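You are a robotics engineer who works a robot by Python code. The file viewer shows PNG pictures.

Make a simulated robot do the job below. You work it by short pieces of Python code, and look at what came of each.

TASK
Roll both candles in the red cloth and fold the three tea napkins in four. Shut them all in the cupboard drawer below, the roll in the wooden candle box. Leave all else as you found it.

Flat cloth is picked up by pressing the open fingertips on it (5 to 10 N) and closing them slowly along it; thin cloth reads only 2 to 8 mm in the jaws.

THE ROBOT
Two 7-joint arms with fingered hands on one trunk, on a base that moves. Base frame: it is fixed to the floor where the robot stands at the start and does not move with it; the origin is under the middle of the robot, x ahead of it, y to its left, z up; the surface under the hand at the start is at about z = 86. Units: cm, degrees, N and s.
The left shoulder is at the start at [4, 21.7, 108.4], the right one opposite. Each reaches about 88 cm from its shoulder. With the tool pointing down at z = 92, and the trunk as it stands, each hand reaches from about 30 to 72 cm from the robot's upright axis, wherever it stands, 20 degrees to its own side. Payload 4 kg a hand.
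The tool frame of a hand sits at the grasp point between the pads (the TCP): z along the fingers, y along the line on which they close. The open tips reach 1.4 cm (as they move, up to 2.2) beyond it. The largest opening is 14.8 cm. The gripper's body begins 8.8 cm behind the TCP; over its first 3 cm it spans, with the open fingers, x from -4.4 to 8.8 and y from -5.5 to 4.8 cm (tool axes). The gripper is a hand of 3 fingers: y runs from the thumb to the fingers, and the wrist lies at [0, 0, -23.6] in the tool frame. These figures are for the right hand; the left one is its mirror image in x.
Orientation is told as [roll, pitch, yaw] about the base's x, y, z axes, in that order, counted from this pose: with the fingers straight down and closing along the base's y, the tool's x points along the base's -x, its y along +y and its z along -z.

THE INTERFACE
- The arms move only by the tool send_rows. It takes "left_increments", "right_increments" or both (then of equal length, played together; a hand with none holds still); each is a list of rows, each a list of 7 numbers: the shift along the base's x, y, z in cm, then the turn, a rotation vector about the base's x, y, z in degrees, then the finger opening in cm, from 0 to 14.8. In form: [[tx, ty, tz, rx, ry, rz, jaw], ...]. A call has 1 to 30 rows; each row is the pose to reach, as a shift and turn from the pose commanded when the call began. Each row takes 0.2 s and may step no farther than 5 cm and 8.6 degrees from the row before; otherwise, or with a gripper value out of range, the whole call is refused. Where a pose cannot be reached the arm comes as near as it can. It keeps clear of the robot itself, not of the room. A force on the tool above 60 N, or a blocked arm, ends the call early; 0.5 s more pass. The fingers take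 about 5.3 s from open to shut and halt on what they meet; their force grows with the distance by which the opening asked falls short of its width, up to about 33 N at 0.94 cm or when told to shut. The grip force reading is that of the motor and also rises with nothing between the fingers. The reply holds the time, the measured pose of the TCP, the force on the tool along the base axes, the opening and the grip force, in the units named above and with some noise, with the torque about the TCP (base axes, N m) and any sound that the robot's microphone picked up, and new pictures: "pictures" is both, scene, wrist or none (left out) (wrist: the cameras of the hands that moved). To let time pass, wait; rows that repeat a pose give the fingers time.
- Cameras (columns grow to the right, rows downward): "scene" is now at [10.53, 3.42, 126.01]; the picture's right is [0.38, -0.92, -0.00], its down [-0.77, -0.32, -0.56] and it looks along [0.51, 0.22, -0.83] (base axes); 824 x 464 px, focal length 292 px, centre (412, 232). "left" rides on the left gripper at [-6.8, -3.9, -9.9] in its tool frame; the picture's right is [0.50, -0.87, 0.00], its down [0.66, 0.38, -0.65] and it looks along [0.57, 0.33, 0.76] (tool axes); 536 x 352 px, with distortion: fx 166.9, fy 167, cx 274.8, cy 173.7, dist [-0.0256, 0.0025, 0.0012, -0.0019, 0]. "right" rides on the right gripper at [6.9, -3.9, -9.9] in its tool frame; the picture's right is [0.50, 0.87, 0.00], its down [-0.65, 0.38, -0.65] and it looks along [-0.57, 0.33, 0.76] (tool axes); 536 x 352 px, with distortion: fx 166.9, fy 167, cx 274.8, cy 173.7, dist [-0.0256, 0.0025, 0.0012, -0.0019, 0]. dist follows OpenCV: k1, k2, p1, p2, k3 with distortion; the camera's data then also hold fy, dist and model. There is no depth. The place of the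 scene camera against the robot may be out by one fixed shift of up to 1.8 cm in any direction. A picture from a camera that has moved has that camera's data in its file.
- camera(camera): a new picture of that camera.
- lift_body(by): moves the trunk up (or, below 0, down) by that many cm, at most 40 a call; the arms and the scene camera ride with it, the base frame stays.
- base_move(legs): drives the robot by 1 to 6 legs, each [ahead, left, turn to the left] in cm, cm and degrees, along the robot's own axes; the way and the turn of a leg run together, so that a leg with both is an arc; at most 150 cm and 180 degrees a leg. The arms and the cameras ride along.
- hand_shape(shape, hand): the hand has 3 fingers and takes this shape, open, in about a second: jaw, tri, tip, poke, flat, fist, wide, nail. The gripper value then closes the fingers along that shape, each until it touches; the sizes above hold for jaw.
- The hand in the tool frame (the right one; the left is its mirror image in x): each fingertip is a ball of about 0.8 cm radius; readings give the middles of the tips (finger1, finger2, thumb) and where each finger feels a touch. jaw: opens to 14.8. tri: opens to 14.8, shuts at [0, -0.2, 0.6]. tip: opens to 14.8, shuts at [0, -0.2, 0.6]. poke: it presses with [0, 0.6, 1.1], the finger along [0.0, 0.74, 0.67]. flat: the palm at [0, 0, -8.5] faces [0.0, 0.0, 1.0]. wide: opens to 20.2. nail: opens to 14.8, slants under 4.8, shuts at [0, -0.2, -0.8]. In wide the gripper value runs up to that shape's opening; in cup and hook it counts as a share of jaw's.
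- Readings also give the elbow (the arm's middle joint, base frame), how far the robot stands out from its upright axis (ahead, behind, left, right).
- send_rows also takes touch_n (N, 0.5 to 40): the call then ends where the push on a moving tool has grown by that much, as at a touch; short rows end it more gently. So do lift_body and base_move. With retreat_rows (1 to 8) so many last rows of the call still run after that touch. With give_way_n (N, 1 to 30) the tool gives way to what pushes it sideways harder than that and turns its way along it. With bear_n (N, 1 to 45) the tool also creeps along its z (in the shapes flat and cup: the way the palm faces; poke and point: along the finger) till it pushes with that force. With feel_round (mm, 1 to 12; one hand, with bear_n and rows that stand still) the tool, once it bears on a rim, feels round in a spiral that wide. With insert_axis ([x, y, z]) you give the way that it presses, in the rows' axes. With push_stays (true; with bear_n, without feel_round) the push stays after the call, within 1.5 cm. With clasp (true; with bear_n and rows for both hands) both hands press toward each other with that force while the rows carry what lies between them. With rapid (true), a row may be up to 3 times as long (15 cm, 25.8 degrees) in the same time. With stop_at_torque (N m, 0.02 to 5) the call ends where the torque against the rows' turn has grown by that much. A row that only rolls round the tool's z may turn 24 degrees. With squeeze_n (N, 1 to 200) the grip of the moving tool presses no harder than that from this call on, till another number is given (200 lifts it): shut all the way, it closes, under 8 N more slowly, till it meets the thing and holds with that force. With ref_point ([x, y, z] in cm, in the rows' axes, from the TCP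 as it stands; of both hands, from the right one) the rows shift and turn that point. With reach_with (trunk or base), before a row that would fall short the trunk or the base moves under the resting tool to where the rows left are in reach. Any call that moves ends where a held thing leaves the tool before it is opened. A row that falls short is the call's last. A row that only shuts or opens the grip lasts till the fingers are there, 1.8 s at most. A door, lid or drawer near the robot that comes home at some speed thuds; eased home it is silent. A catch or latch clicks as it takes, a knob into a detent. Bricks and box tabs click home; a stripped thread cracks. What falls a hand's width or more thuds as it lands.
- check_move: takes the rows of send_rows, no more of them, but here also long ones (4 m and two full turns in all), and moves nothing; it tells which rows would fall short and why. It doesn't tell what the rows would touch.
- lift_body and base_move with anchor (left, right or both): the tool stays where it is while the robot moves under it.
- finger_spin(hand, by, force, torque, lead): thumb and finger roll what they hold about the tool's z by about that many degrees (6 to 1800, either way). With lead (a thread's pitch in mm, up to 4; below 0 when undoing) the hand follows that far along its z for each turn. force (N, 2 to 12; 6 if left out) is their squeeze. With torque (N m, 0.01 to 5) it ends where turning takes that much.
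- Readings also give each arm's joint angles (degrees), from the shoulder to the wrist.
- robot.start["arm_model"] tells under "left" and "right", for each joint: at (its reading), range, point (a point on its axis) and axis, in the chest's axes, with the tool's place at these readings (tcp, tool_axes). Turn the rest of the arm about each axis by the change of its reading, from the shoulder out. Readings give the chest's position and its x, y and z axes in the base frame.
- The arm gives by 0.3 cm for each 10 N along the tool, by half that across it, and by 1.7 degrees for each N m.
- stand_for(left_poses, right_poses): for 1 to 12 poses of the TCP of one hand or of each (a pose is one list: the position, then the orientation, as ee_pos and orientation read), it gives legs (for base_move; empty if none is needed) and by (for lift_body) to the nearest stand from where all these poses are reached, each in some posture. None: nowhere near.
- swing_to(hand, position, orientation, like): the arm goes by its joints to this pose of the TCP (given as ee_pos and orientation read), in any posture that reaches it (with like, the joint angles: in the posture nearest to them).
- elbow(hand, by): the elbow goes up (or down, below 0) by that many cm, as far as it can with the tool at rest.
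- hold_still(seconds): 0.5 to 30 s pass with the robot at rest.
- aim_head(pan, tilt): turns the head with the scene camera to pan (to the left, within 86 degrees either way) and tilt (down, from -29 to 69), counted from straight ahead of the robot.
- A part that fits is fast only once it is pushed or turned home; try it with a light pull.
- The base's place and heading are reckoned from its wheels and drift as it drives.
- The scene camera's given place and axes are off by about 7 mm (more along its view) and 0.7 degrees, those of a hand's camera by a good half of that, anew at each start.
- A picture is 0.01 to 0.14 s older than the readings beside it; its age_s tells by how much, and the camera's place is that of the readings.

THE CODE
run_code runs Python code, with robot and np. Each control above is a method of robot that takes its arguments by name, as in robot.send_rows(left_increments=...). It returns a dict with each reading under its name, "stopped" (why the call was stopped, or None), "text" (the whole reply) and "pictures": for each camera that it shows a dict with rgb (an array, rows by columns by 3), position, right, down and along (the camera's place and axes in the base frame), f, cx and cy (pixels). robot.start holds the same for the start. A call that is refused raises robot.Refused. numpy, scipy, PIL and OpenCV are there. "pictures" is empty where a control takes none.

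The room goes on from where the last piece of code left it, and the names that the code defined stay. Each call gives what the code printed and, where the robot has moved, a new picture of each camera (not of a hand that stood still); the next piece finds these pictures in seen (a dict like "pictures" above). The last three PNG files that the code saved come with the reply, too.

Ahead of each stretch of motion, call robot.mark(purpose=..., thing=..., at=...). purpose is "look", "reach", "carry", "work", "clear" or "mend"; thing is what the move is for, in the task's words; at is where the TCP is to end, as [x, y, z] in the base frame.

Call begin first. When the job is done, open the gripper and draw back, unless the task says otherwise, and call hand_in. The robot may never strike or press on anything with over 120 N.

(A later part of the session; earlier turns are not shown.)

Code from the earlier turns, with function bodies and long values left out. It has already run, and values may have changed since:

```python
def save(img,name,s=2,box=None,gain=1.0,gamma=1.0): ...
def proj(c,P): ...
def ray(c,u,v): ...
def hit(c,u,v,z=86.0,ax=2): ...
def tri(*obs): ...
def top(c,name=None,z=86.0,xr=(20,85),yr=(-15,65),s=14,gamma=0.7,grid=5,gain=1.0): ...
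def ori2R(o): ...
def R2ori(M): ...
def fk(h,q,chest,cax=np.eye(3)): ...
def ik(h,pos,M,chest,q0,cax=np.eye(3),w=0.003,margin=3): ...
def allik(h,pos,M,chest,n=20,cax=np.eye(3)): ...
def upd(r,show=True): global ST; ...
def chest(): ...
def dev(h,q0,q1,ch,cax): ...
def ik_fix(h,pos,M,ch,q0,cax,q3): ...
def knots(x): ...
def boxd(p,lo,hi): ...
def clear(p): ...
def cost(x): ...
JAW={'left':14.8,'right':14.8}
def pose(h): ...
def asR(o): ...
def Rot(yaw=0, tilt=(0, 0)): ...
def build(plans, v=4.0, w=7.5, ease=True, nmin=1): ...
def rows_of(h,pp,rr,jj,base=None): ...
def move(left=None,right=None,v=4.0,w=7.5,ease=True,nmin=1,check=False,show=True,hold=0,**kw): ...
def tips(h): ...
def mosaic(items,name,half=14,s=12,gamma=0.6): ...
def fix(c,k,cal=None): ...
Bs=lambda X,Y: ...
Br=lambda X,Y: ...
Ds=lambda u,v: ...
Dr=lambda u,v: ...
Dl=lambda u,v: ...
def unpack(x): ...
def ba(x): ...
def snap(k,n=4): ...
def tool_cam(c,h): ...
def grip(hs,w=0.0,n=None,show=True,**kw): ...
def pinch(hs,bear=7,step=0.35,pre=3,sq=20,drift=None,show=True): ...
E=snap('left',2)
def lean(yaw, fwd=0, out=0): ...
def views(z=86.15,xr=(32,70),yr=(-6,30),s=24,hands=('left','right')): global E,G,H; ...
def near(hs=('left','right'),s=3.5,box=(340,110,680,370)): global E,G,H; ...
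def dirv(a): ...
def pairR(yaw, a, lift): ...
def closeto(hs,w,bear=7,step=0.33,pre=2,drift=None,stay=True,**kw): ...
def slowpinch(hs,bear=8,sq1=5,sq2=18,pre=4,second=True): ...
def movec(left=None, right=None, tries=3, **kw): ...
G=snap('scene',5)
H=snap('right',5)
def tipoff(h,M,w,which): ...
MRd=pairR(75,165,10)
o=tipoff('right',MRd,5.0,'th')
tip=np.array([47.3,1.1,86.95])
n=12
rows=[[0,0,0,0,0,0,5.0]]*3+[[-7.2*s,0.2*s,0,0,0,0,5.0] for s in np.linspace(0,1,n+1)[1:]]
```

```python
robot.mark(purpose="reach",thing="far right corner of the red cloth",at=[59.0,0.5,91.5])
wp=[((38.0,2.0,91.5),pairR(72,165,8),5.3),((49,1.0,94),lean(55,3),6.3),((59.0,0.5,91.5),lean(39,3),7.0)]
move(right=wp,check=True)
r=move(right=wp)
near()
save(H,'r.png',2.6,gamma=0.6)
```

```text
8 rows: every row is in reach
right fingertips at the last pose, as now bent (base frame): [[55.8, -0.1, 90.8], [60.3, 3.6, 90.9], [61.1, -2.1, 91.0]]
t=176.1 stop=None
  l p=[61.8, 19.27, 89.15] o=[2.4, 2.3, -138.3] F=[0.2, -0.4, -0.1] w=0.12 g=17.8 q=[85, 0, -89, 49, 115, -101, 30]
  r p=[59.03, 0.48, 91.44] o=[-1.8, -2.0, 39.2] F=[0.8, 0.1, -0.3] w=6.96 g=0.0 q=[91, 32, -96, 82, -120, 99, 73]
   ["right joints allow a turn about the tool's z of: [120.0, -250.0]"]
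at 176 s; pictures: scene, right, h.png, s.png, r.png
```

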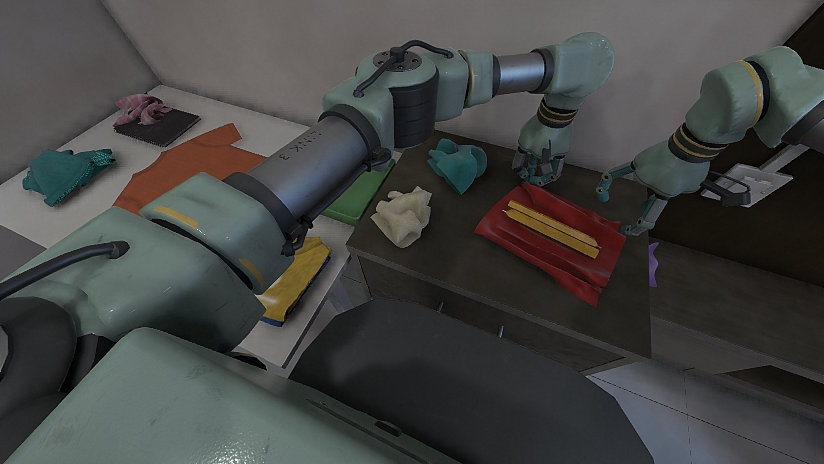

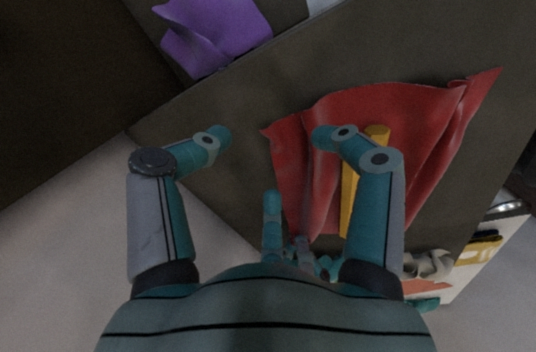

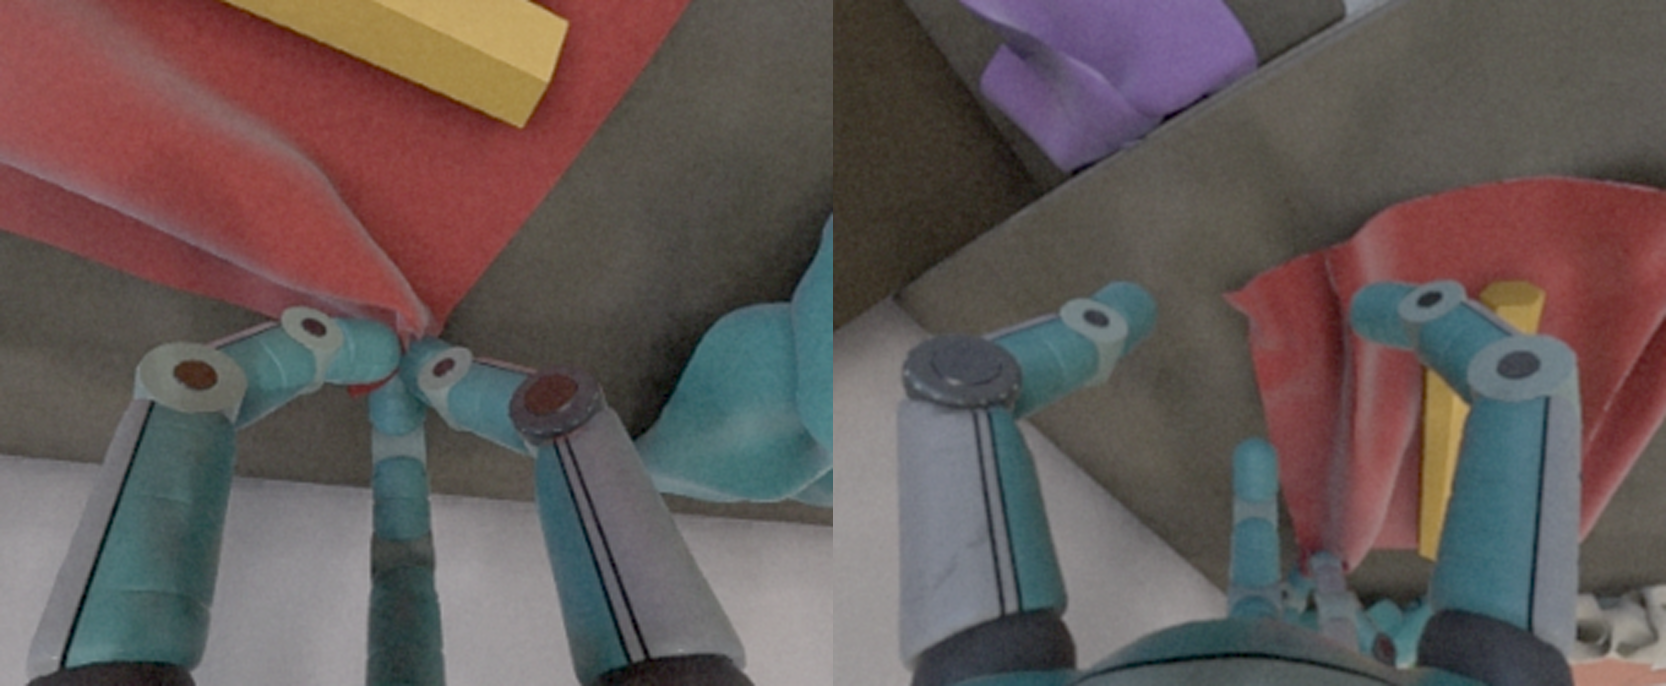

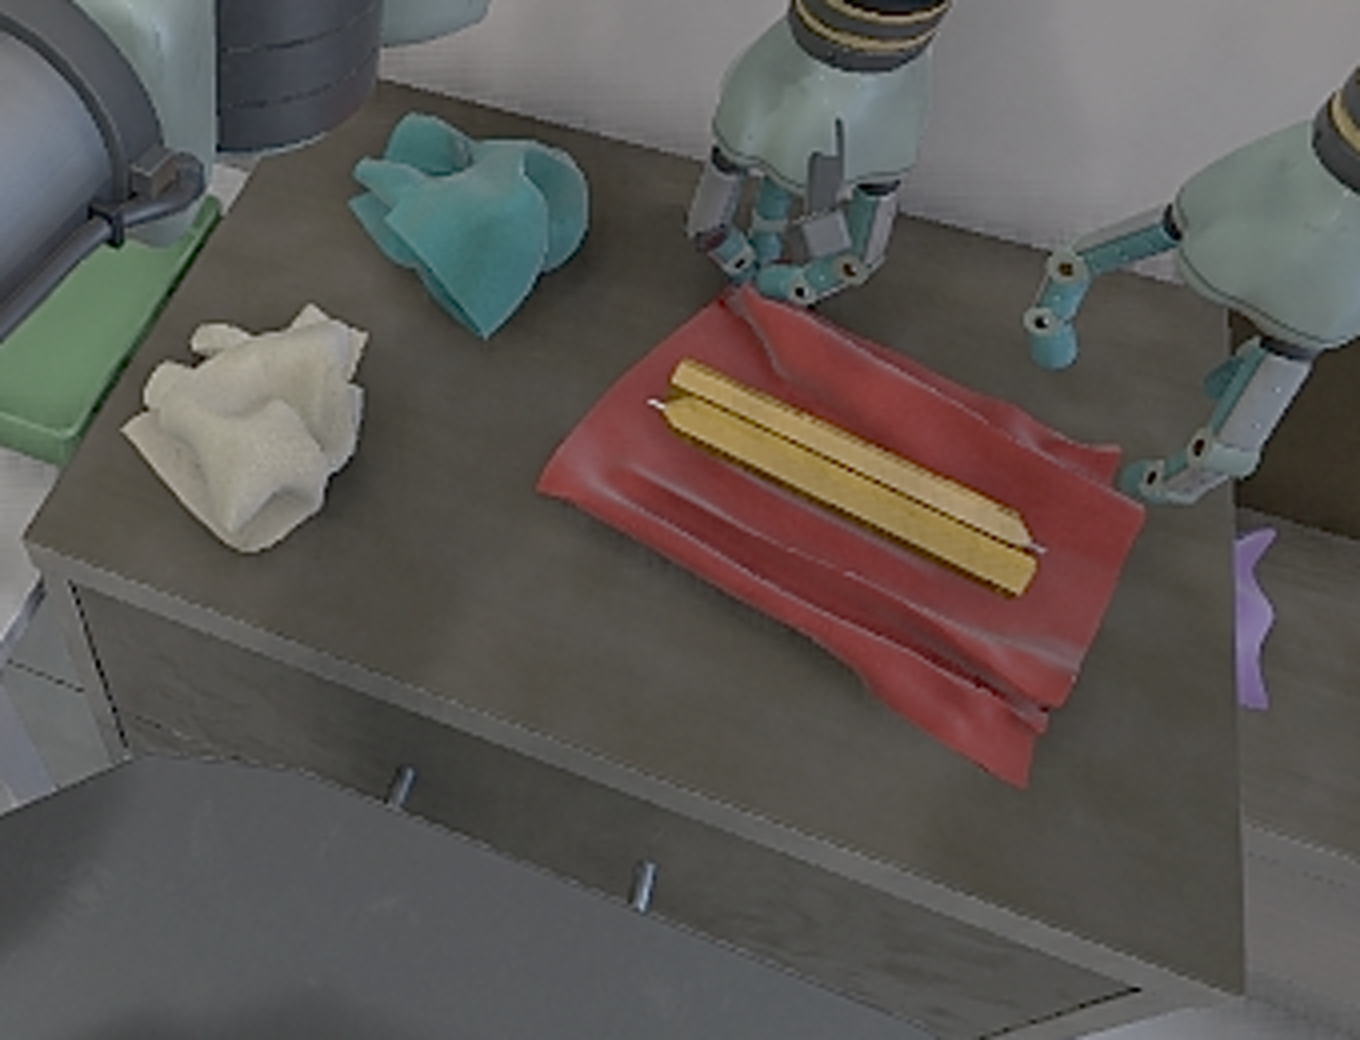

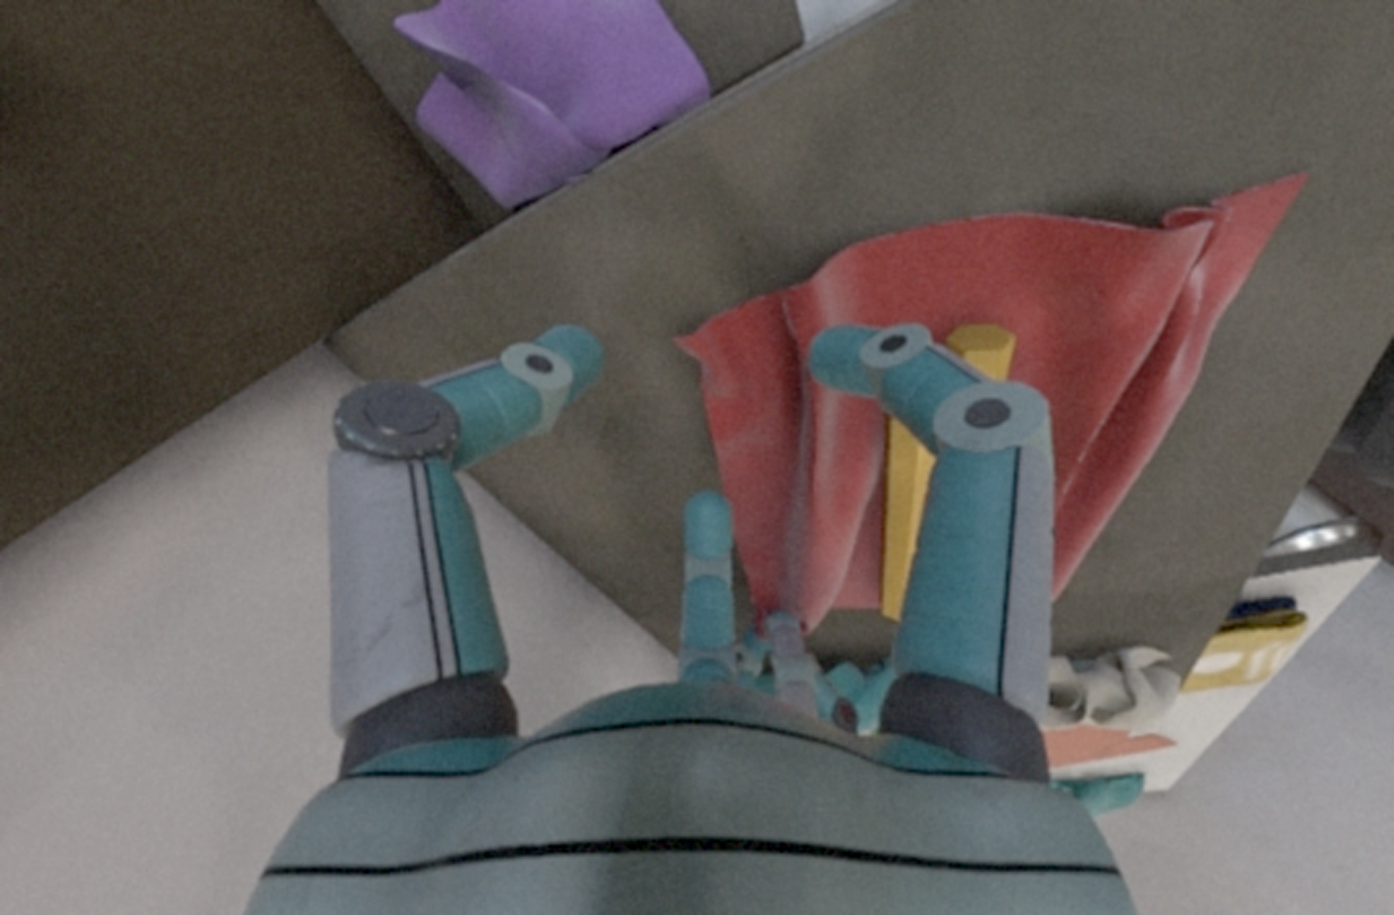

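```python
print('corner',tri((H,676/2.6,340/2.6),(G,1119/4+340,445/4+110)))
print('apex',tri((H,835/2.6,255/2.6),(G,1144/4+340,508/4+110)))
print('near corner',tri((H,1309/2.6,173/2.6),(G,1026/4+340,785/4+110)))
save(H,'r.png',7,box=(240,50,440,260),gamma=0.55)
top(H,'t.png',z=86.2,xr=(36,66),yr=(-6,20),s=36,gamma=0.55,grid=2)
```

```text
corner (array([60.22, -0.66, 86.55]), array([0.1, 0.1]))
apex (array([54.5 , -1.76, 88.35]), array([0.77, 0.77]))
near corner (array([39.85,  0.83, 86.18]), array([0.1, 0.1]))
at 176 s; pictures: r.png, t.png
```

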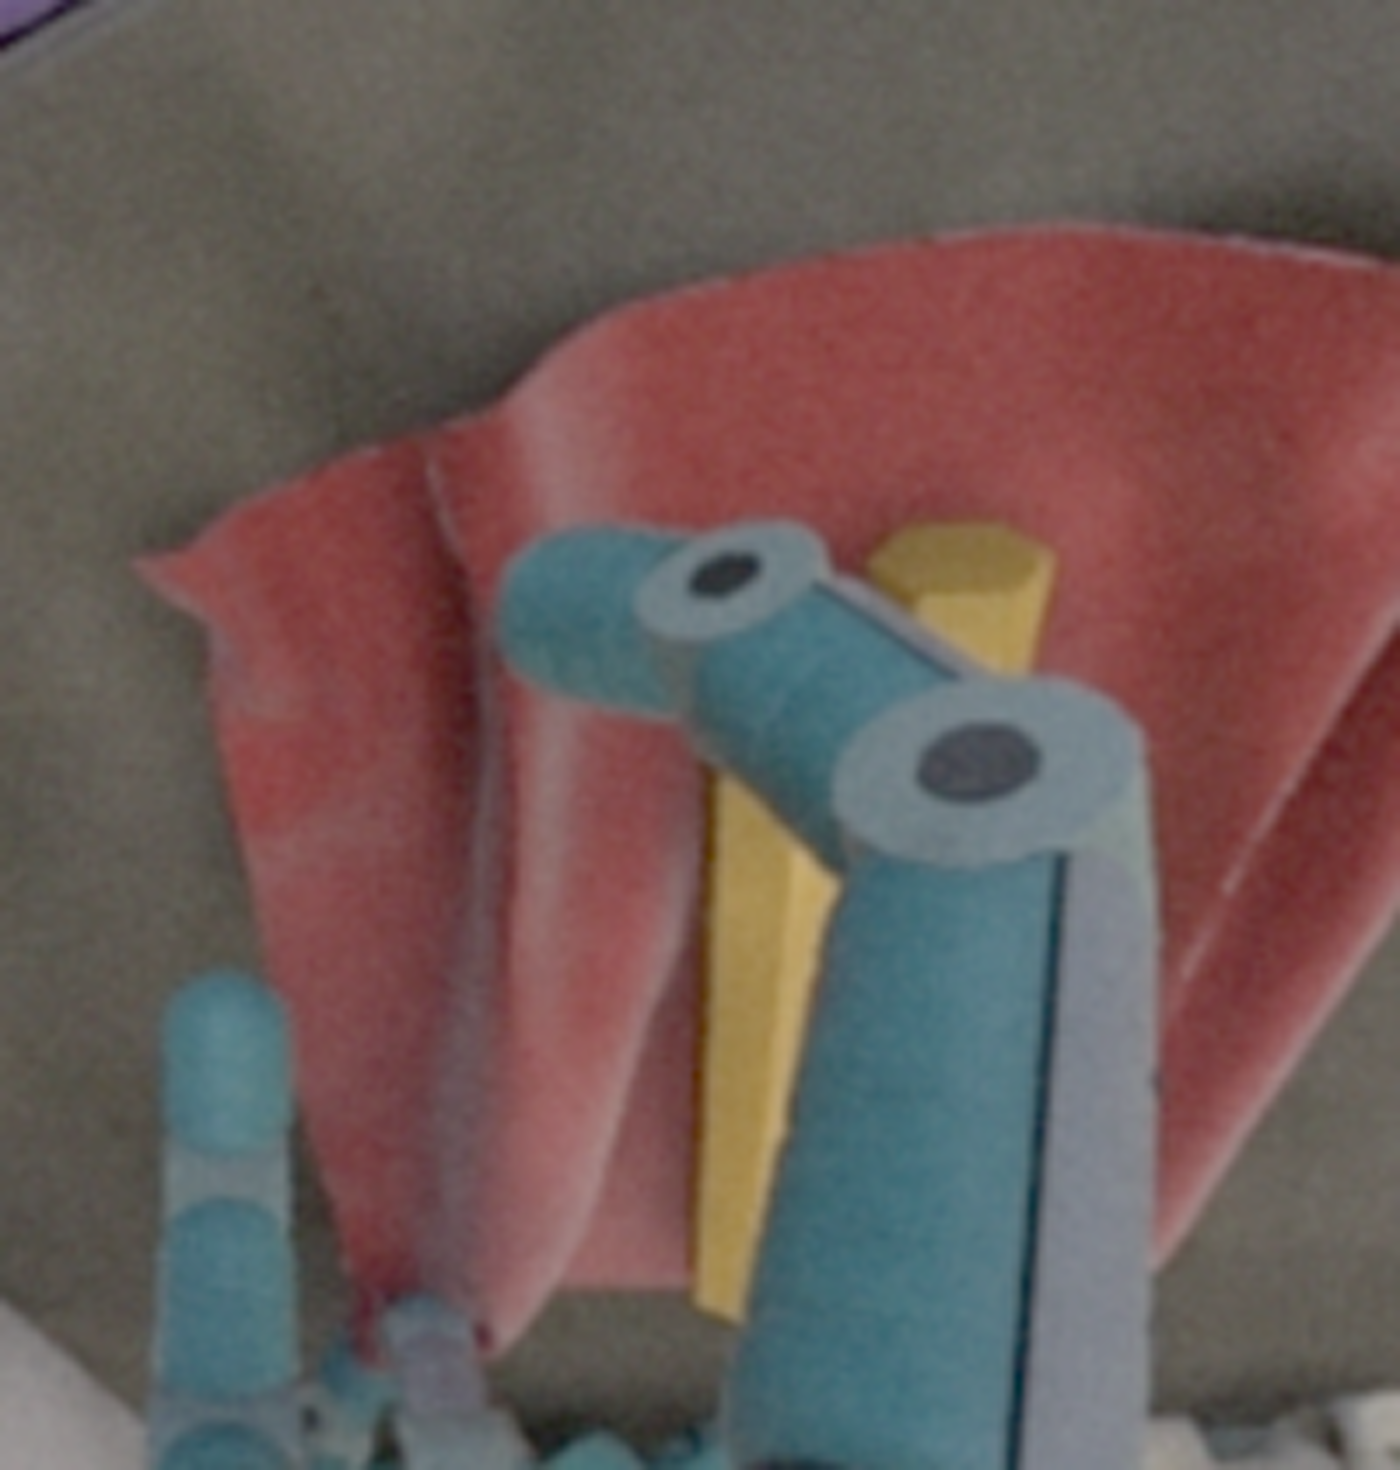

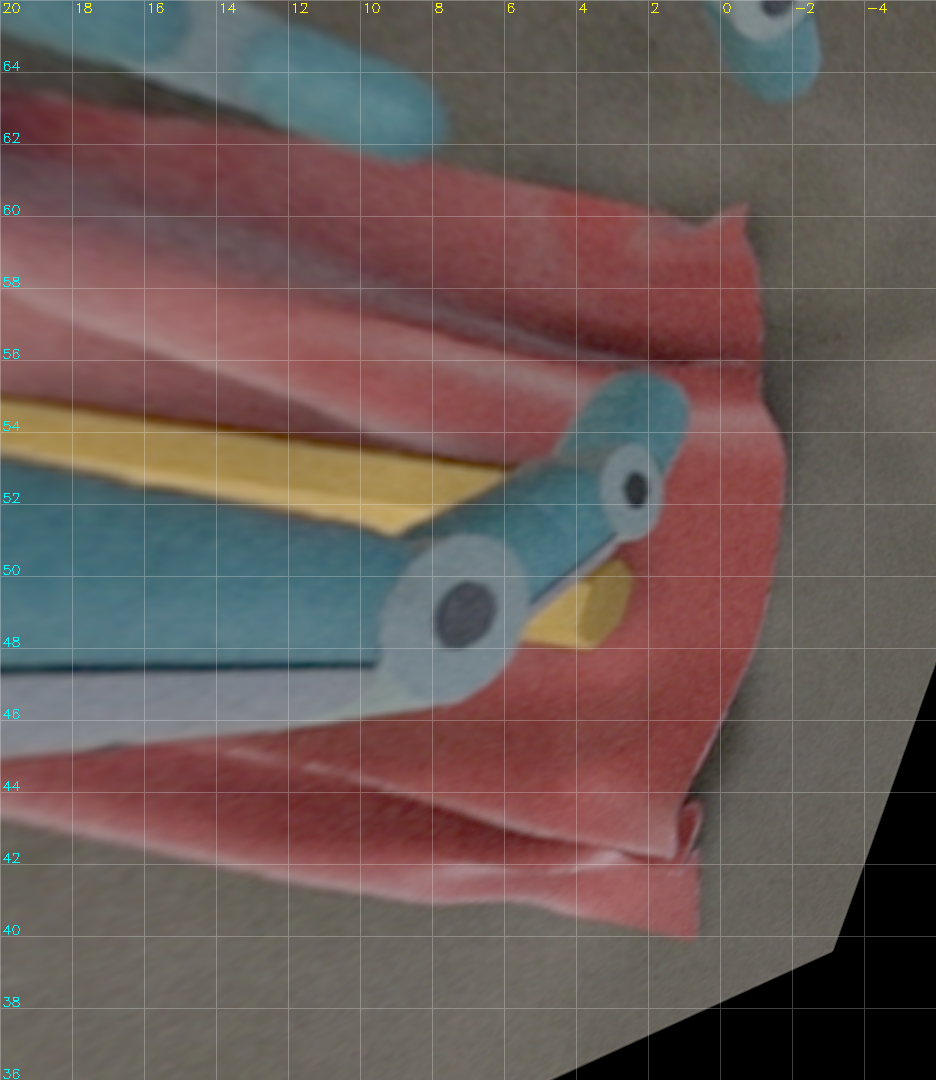

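```python
M=pairR(68,-22,2.5); w=6.4
A_=np.array([57.3,-0.25]); B_=np.array([59.9,6.1])
o1=tipoff('right',M,w,'f1'); o2=tipoff('right',M,w,'f2')
P=(A_+B_)/2-(o1+o2)[:2]/2; print(P,P+o1[:2],P+o2[:2])
robot.mark(purpose="reach",thing="far right corner of the red cloth",at=[P[0],P[1],87.6])
wp=[((P[0],P[1],89.6),M,w),((P[0],P[1],87.9),M,w)]
r=move(right=wp,v=2.5)
r=upd(robot.send_rows(right_increments=[[0,0,0,0,0,0,w]]*4,bear_n=7,push_stays=True)); print(tips('right'),r['right_touch'])
move(left=[((60.8,16.7,89.0),lean(222,3,15),0)],check=True)
near()
```

```text
[60.42833685  2.18630396] [57.30236276 -0.28676487] [59.89763724  6.13676487]
t=178.0 stop=None
  l p=[61.81, 19.26, 89.14] o=[2.4, 2.2, -138.3] F=[-0.3, -0.6, 0.2] w=0.12 g=17.9 q=[85, 0, -89, 49, 115, -101, 30]
  r p=[60.47, 2.19, 87.89] o=[-2.7, -0.2, 67.8] F=[0.6, 0.6, 0.1] w=6.46 g=0.0 q=[89, 27, -100, 75, -118, 93, 46]
   ["right joints allow a turn about the tool's z of: [150.0, -220.0]"]
t=179.0 stop=None
  l p=[61.75, 19.3, 89.19] o=[2.4, 2.3, -138.3] F=[-0.1, -0.5, -0.1] w=0.12 g=17.9 q=[85, 0, -89, 49, 115, -101, 29]
  r p=[60.45, 2.26, 87.64] o=[-2.7, -0.4, 67.8] F=[-0.1, -0.2, 7.9] w=6.48 g=0.0 q=[89, 27, -100, 75, -118, 93, 46]
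Traceback (most recent call last):
  File "code62", line 8, in <module>
    r=upd(robot.send_rows(right_increments=[[0,0,0,0,0,0,w]]*4,bear_n=7,push_stays=True)); print(tips('right'),r['right_touch'])
                                                                                                               ~^^^^^^^^^^^^^^^
KeyError: 'right_touch'
at 179 s; pictures: scene, right
```

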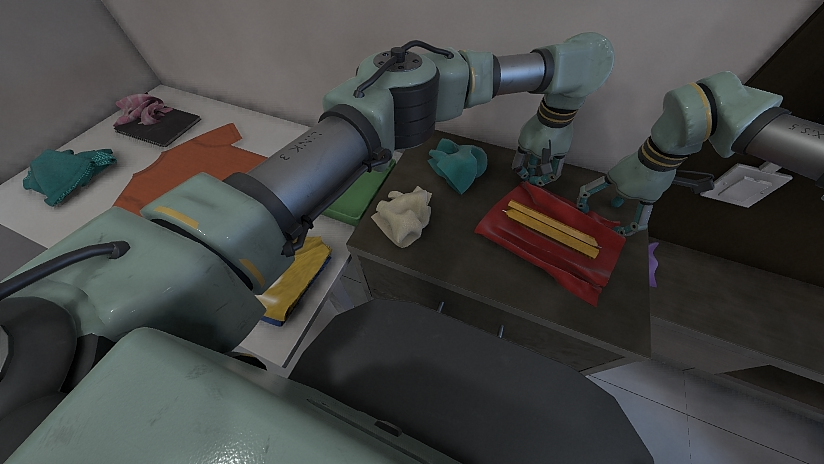

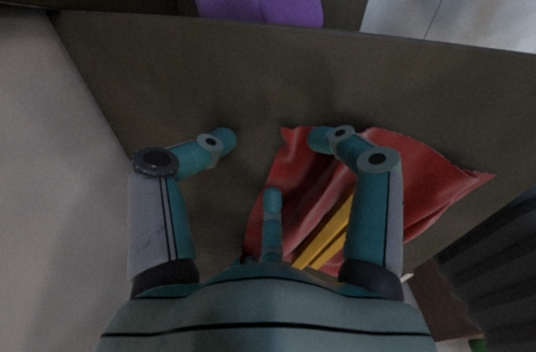

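```python
print(tips('right'))
for out in (10,15,20):
    move(left=[((60.8,16.7,89.0),lean(222,3,out),0)],check=True)
near()
```

```text
[[57.35 -0.23 87.11]
 [59.97  6.24 87.01]
 [64.14  0.74 87.23]]
3 rows: every row is in reach
left fingertips at the last pose, as now bent (base frame): [[60.3, 15.3, 89.0], [61.5, 16.1, 88.5], [60.7, 16.8, 88.4]]
4 rows: every row is in reach
left fingertips at the last pose, as now bent (base frame): [[60.3, 15.3, 89.1], [61.4, 16.1, 88.5], [60.7, 16.7, 88.4]]
5 rows: every row is in reach
left fingertips at the last pose, as now bent (base frame): [[60.3, 15.3, 89.3], [61.4, 16.0, 88.6], [60.7, 16.7, 88.4]]
at 179 s; pictures: scene, h.png, s.png
```

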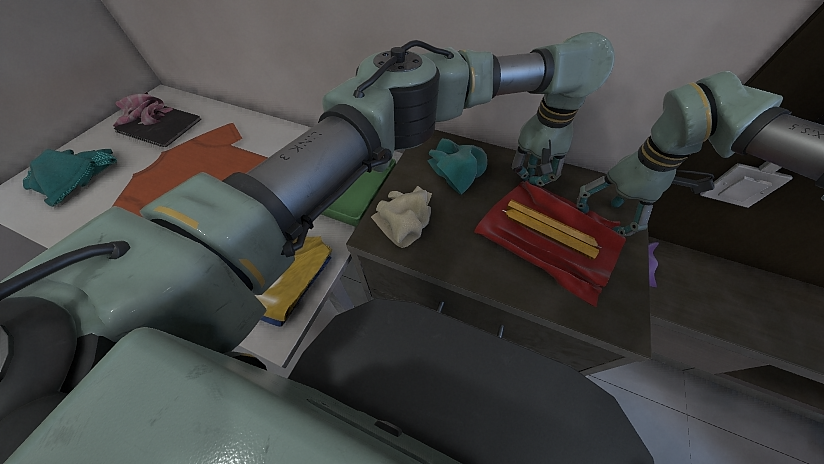

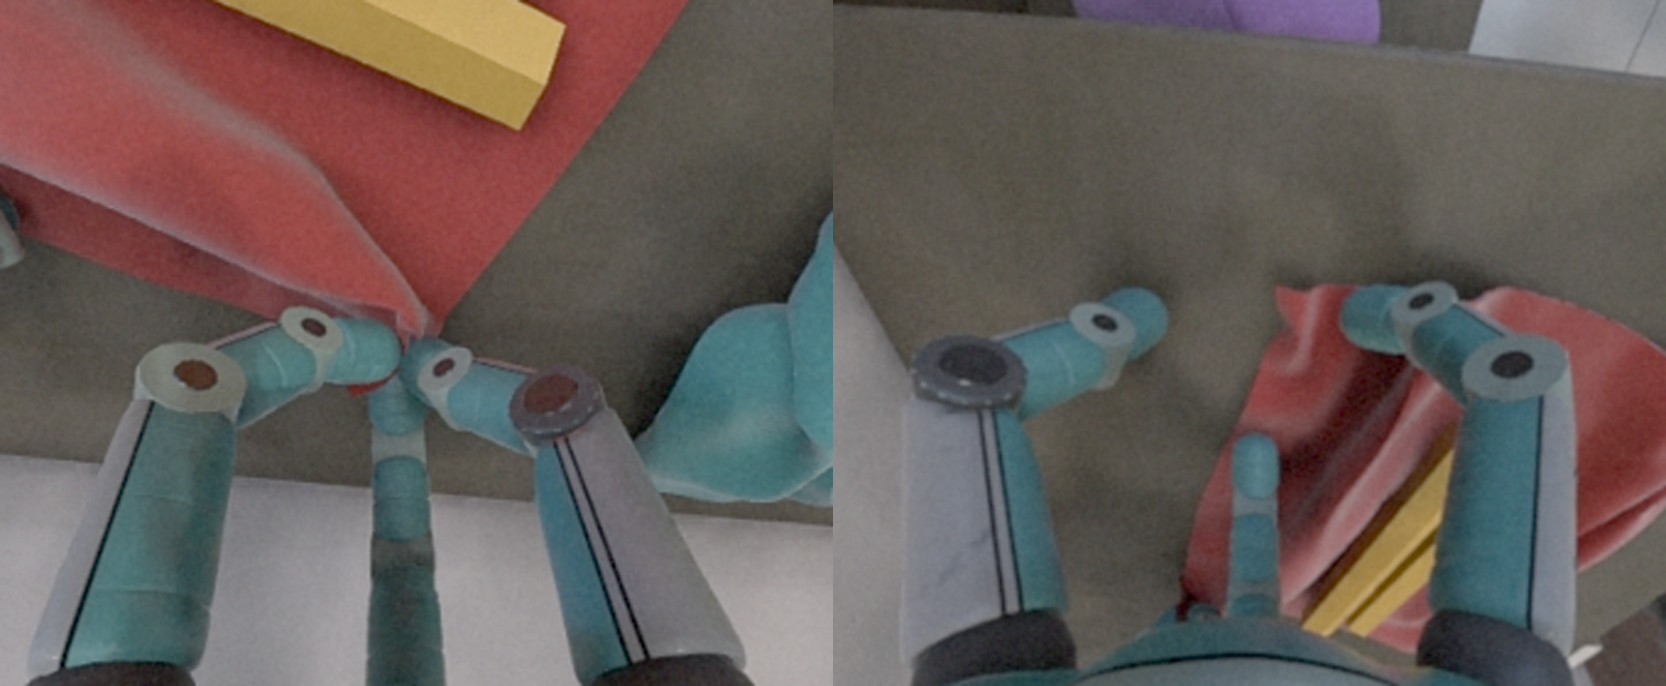

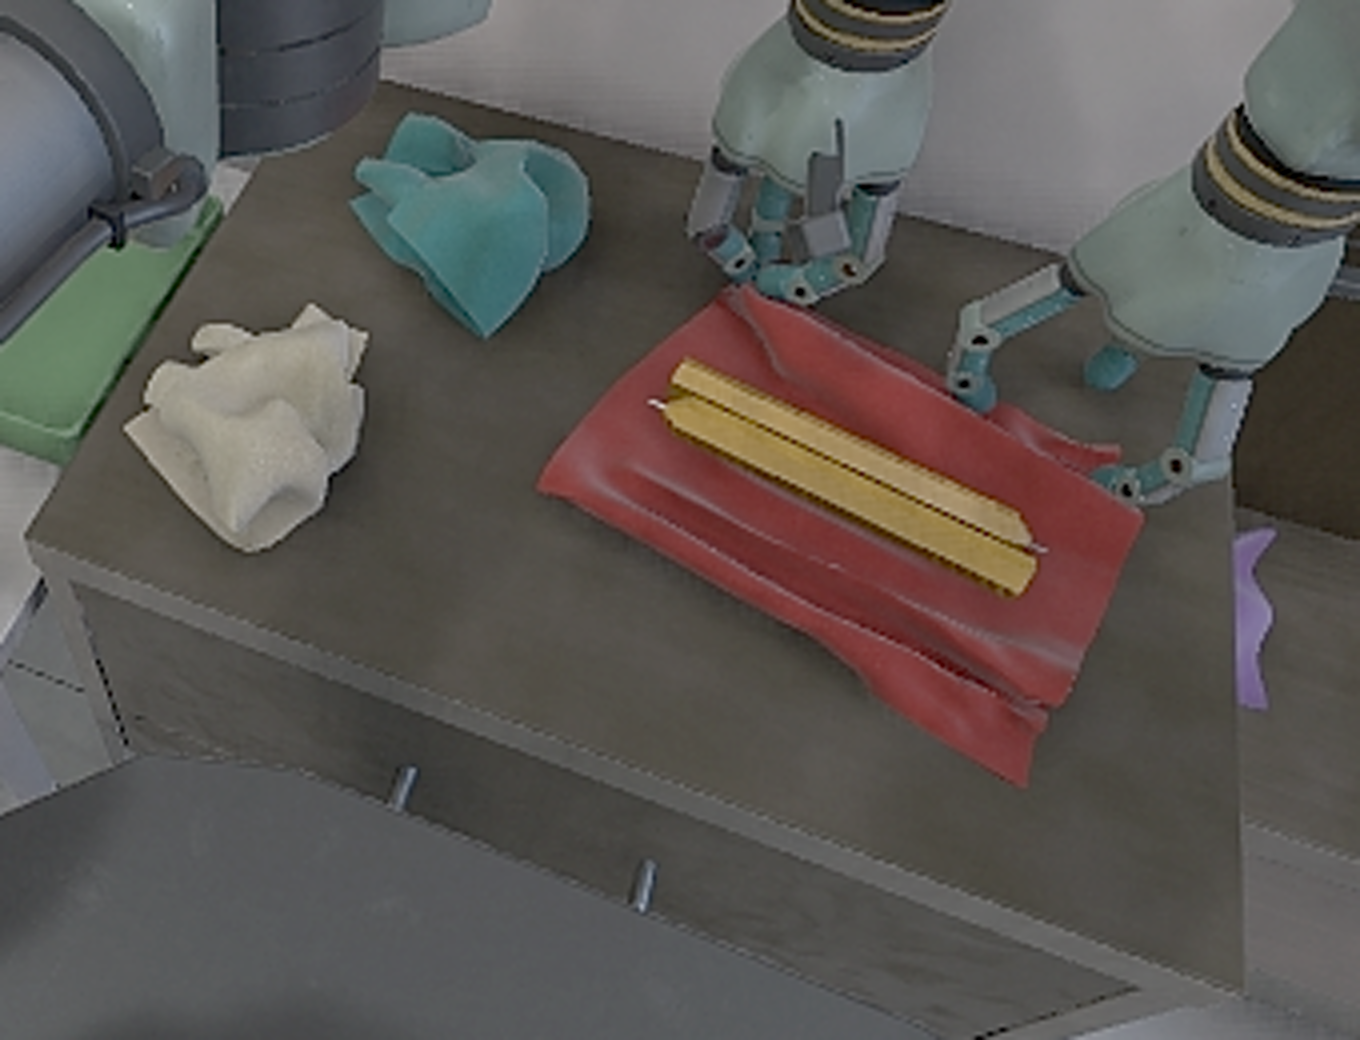

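```python
robot.mark(purpose="work",thing="red cloth: pinch the far right corner",at=[60.4,2.2,87.6])
r=move(left=[((60.9,17.1,89.0),lean(222,3,12),0)],v=2.5)
r=slowpinch('right',pre=0)
near()
```

```text
t=180.6 stop=None
  l p=[60.9, 17.16, 89.01] o=[10.3, -6.9, -138.6] F=[0.0, -0.5, 0.5] w=0.12 g=17.7 q=[82, 3, -84, 54, 116, -95, 26]
  r p=[60.49, 2.25, 87.66] o=[-2.6, -0.1, 67.8] F=[0.4, -0.6, 7.4] w=6.48 g=0.1 q=[89, 27, -100, 75, -118, 93, 45]
   ["left joints allow a turn about the tool's z of: [200.0, -170.0]"]
t=183.8 stop=None
  l p=[60.92, 17.17, 88.98] o=[10.3, -6.9, -138.6] F=[0.0, -1.2, 0.6] w=0.12 g=18.2 q=[82, 3, -84, 54, 116, -95, 26]
  r p=[60.58, 2.38, 87.53] o=[-2.8, -0.5, 67.8] F=[0.6, 1.1, 6.1] w=0.17 g=4.6 q=[89, 27, -100, 75, -118, 93, 46]
   right [[1.28, 0.68, 0.42], [-1.02, 0.72, 0.48], [-0.04, -0.29, 0.62]] None
t=184.5 stop=None
  l p=[60.93, 17.15, 88.99] o=[10.3, -6.9, -138.6] F=[0.0, -1.2, 0.3] w=0.12 g=17.6 q=[82, 3, -84, 54, 116, -95, 26]
  r p=[60.57, 2.32, 87.51] o=[-2.8, -0.4, 67.8] F=[2.7, 1.4, 3.8] w=0.0 g=17.9 q=[89, 27, -100, 75, -118, 93, 46]
   right [[1.01, 0.58, 0.37], [-0.78, 0.7, 0.48], [-0.04, -0.29, 0.62]] [None, None, [0.23, -0.35, 1.53]]
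at 185 s; pictures: scene, right, left, h.png, s.png
```

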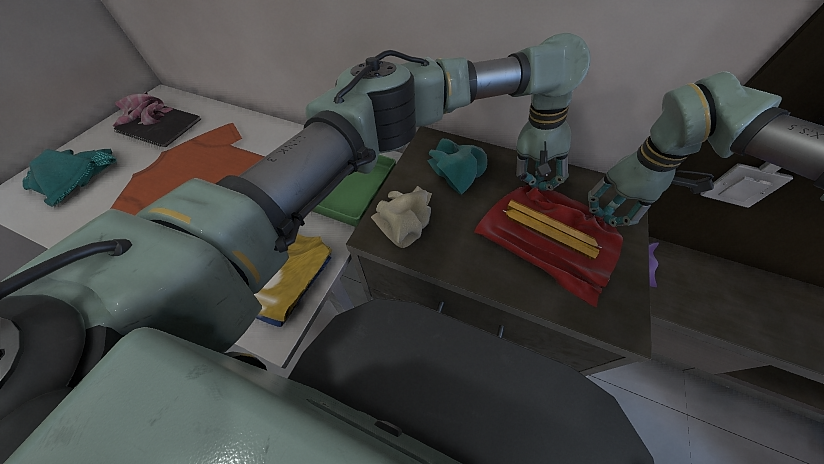

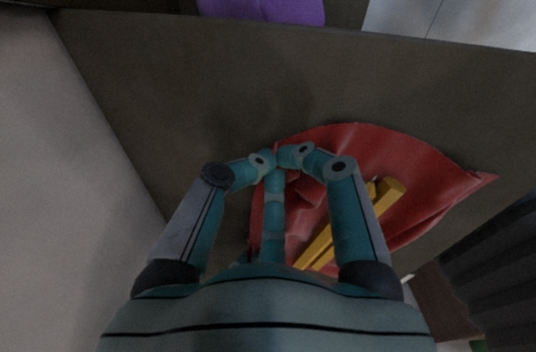

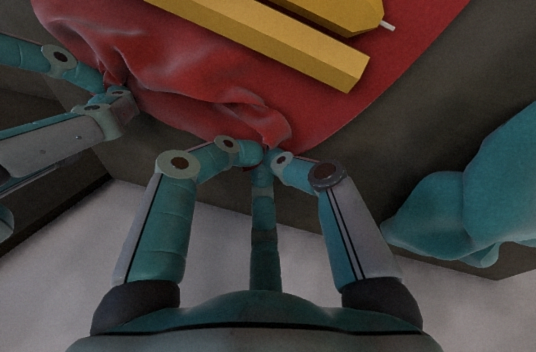

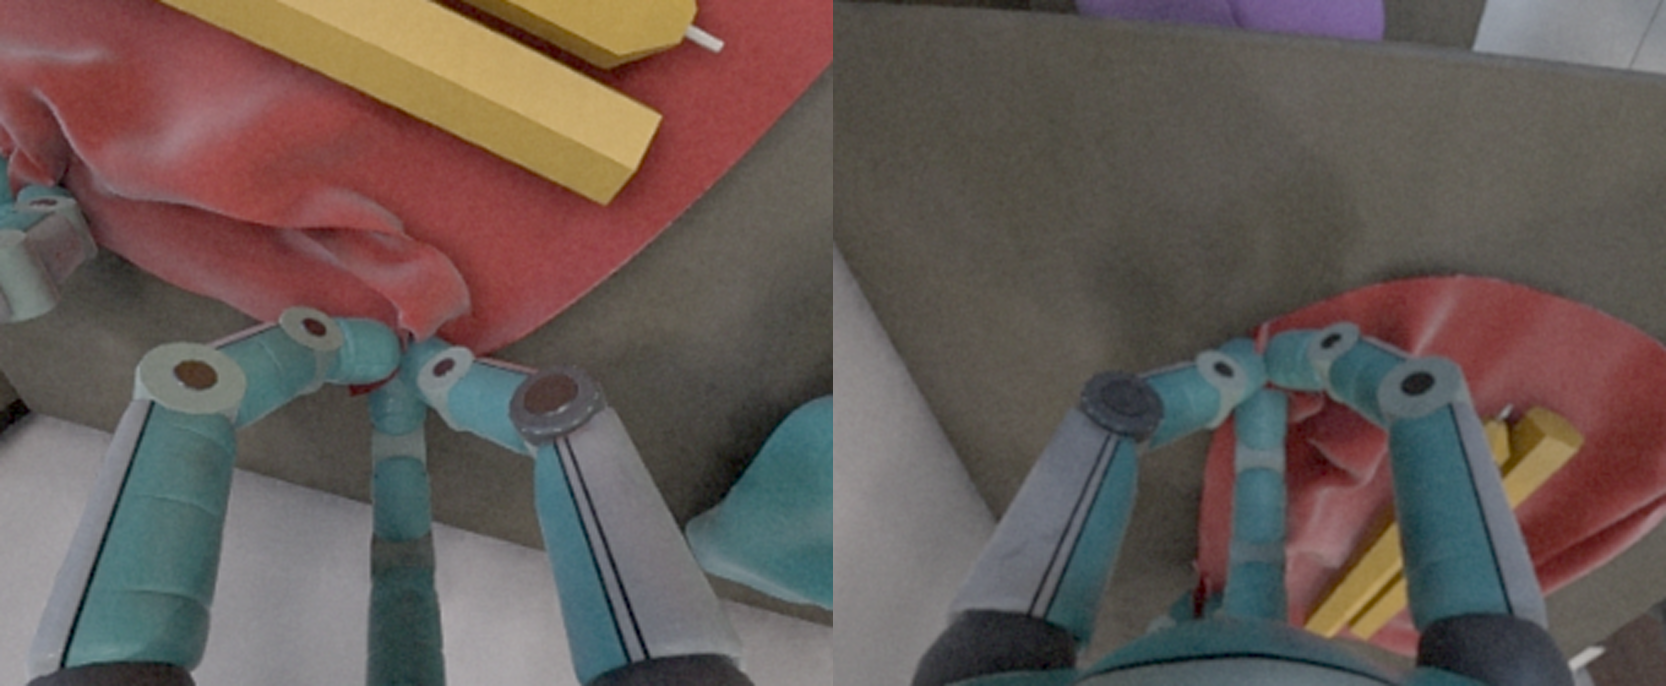

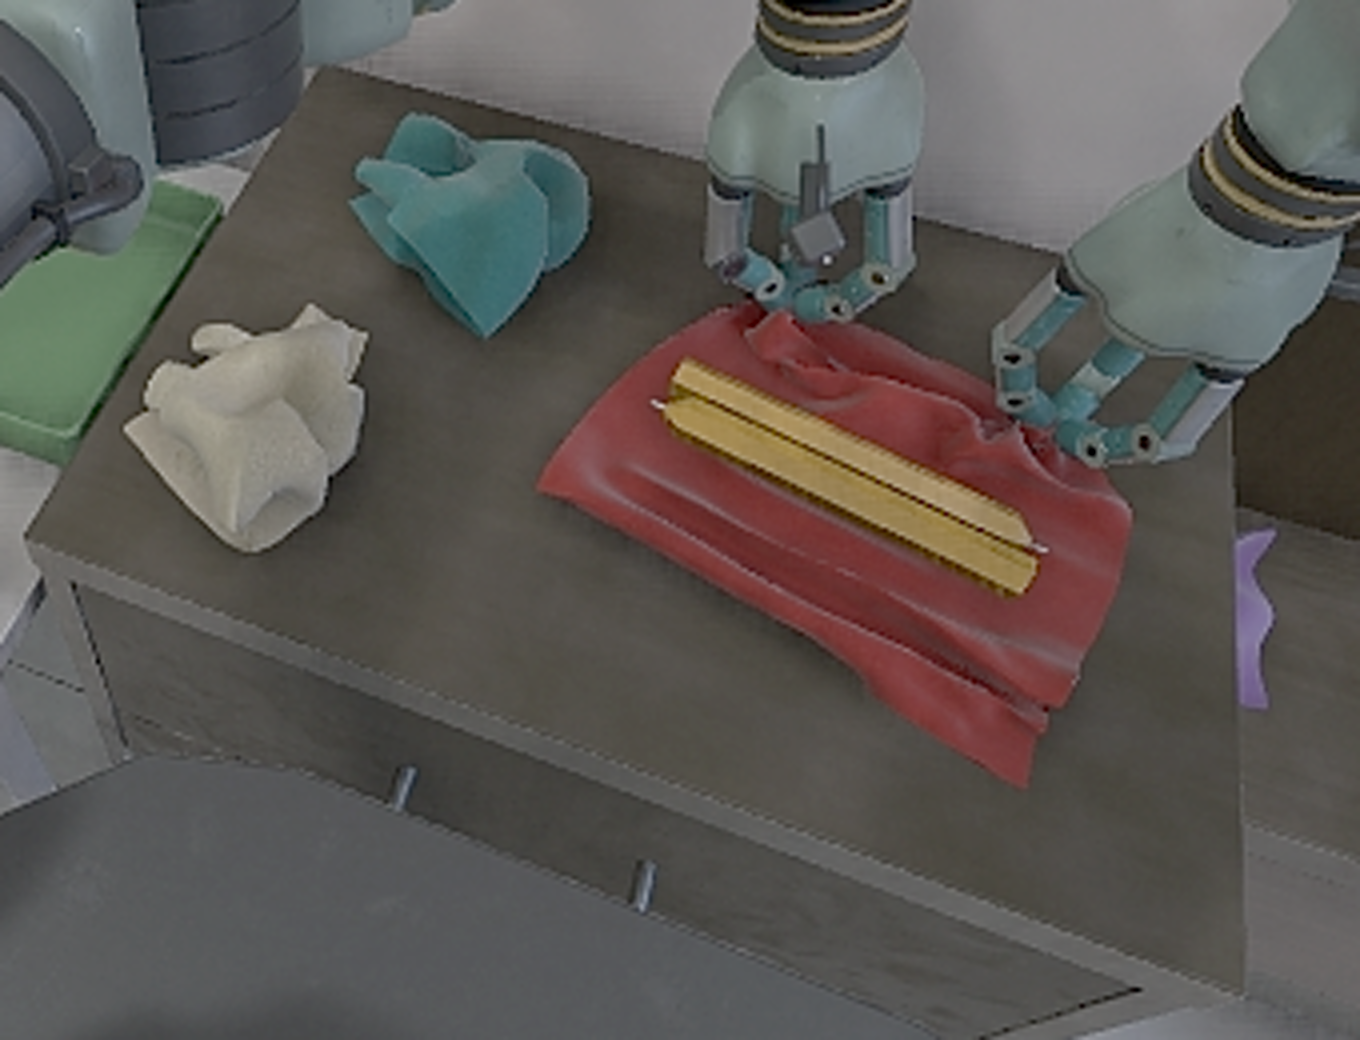

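```python
robot.mark(purpose="work",thing="red cloth: fold the far flap over both candles",at=[46.9,4.0,90.4])
Rw=[((58.9,2.4,91.0),lean(68,8,-2),0),((55.0,2.9,93.4),lean(68,20,-4),0),((50.8,3.4,93.0),lean(68,30,-4),0)]
Lw=[((59.9,17.1,91.8),lean(222,10,10),0),((56.8,17.5,93.7),lean(222,20,8),0),((53.0,18.0,93.1),lean(222,28,8),0)]
move(left=Lw,right=Rw,check=True)
r=movec(left=Lw,right=Rw,v=2.0)
near()
```

```text
6 rows: every row is in reach
left fingertips at the last pose, as now bent (base frame): [[52.5, 16.6, 92.9], [53.8, 17.3, 92.9], [53.1, 18.0, 92.6]]
right fingertips at the last pose, as now bent (base frame): [[50.0, 2.6, 91.9], [50.6, 4.3, 92.2], [51.2, 3.2, 92.4]]
t=187.6 stop=None
  l p=[52.92, 17.99, 93.13] o=[25.8, 13.2, -137.2] F=[1.2, -0.6, 0.4] w=0.12 g=17.6 q=[87, 18, -93, 108, 85, -88, 66]
  r p=[50.72, 3.28, 92.75] o=[-28.1, -11.6, 71.9] F=[0.7, 3.2, -1.3] w=0.0 g=18.4 q=[93, 41, -103, 127, -155, 96, 88]
   ["left joints allow a turn about the tool's z of: [240.0, -100.0]", "right joints allow a turn about the tool's z of: [100.0, -300.0]"]
at 188 s; pictures: scene, right, left, h.png, s.png
```

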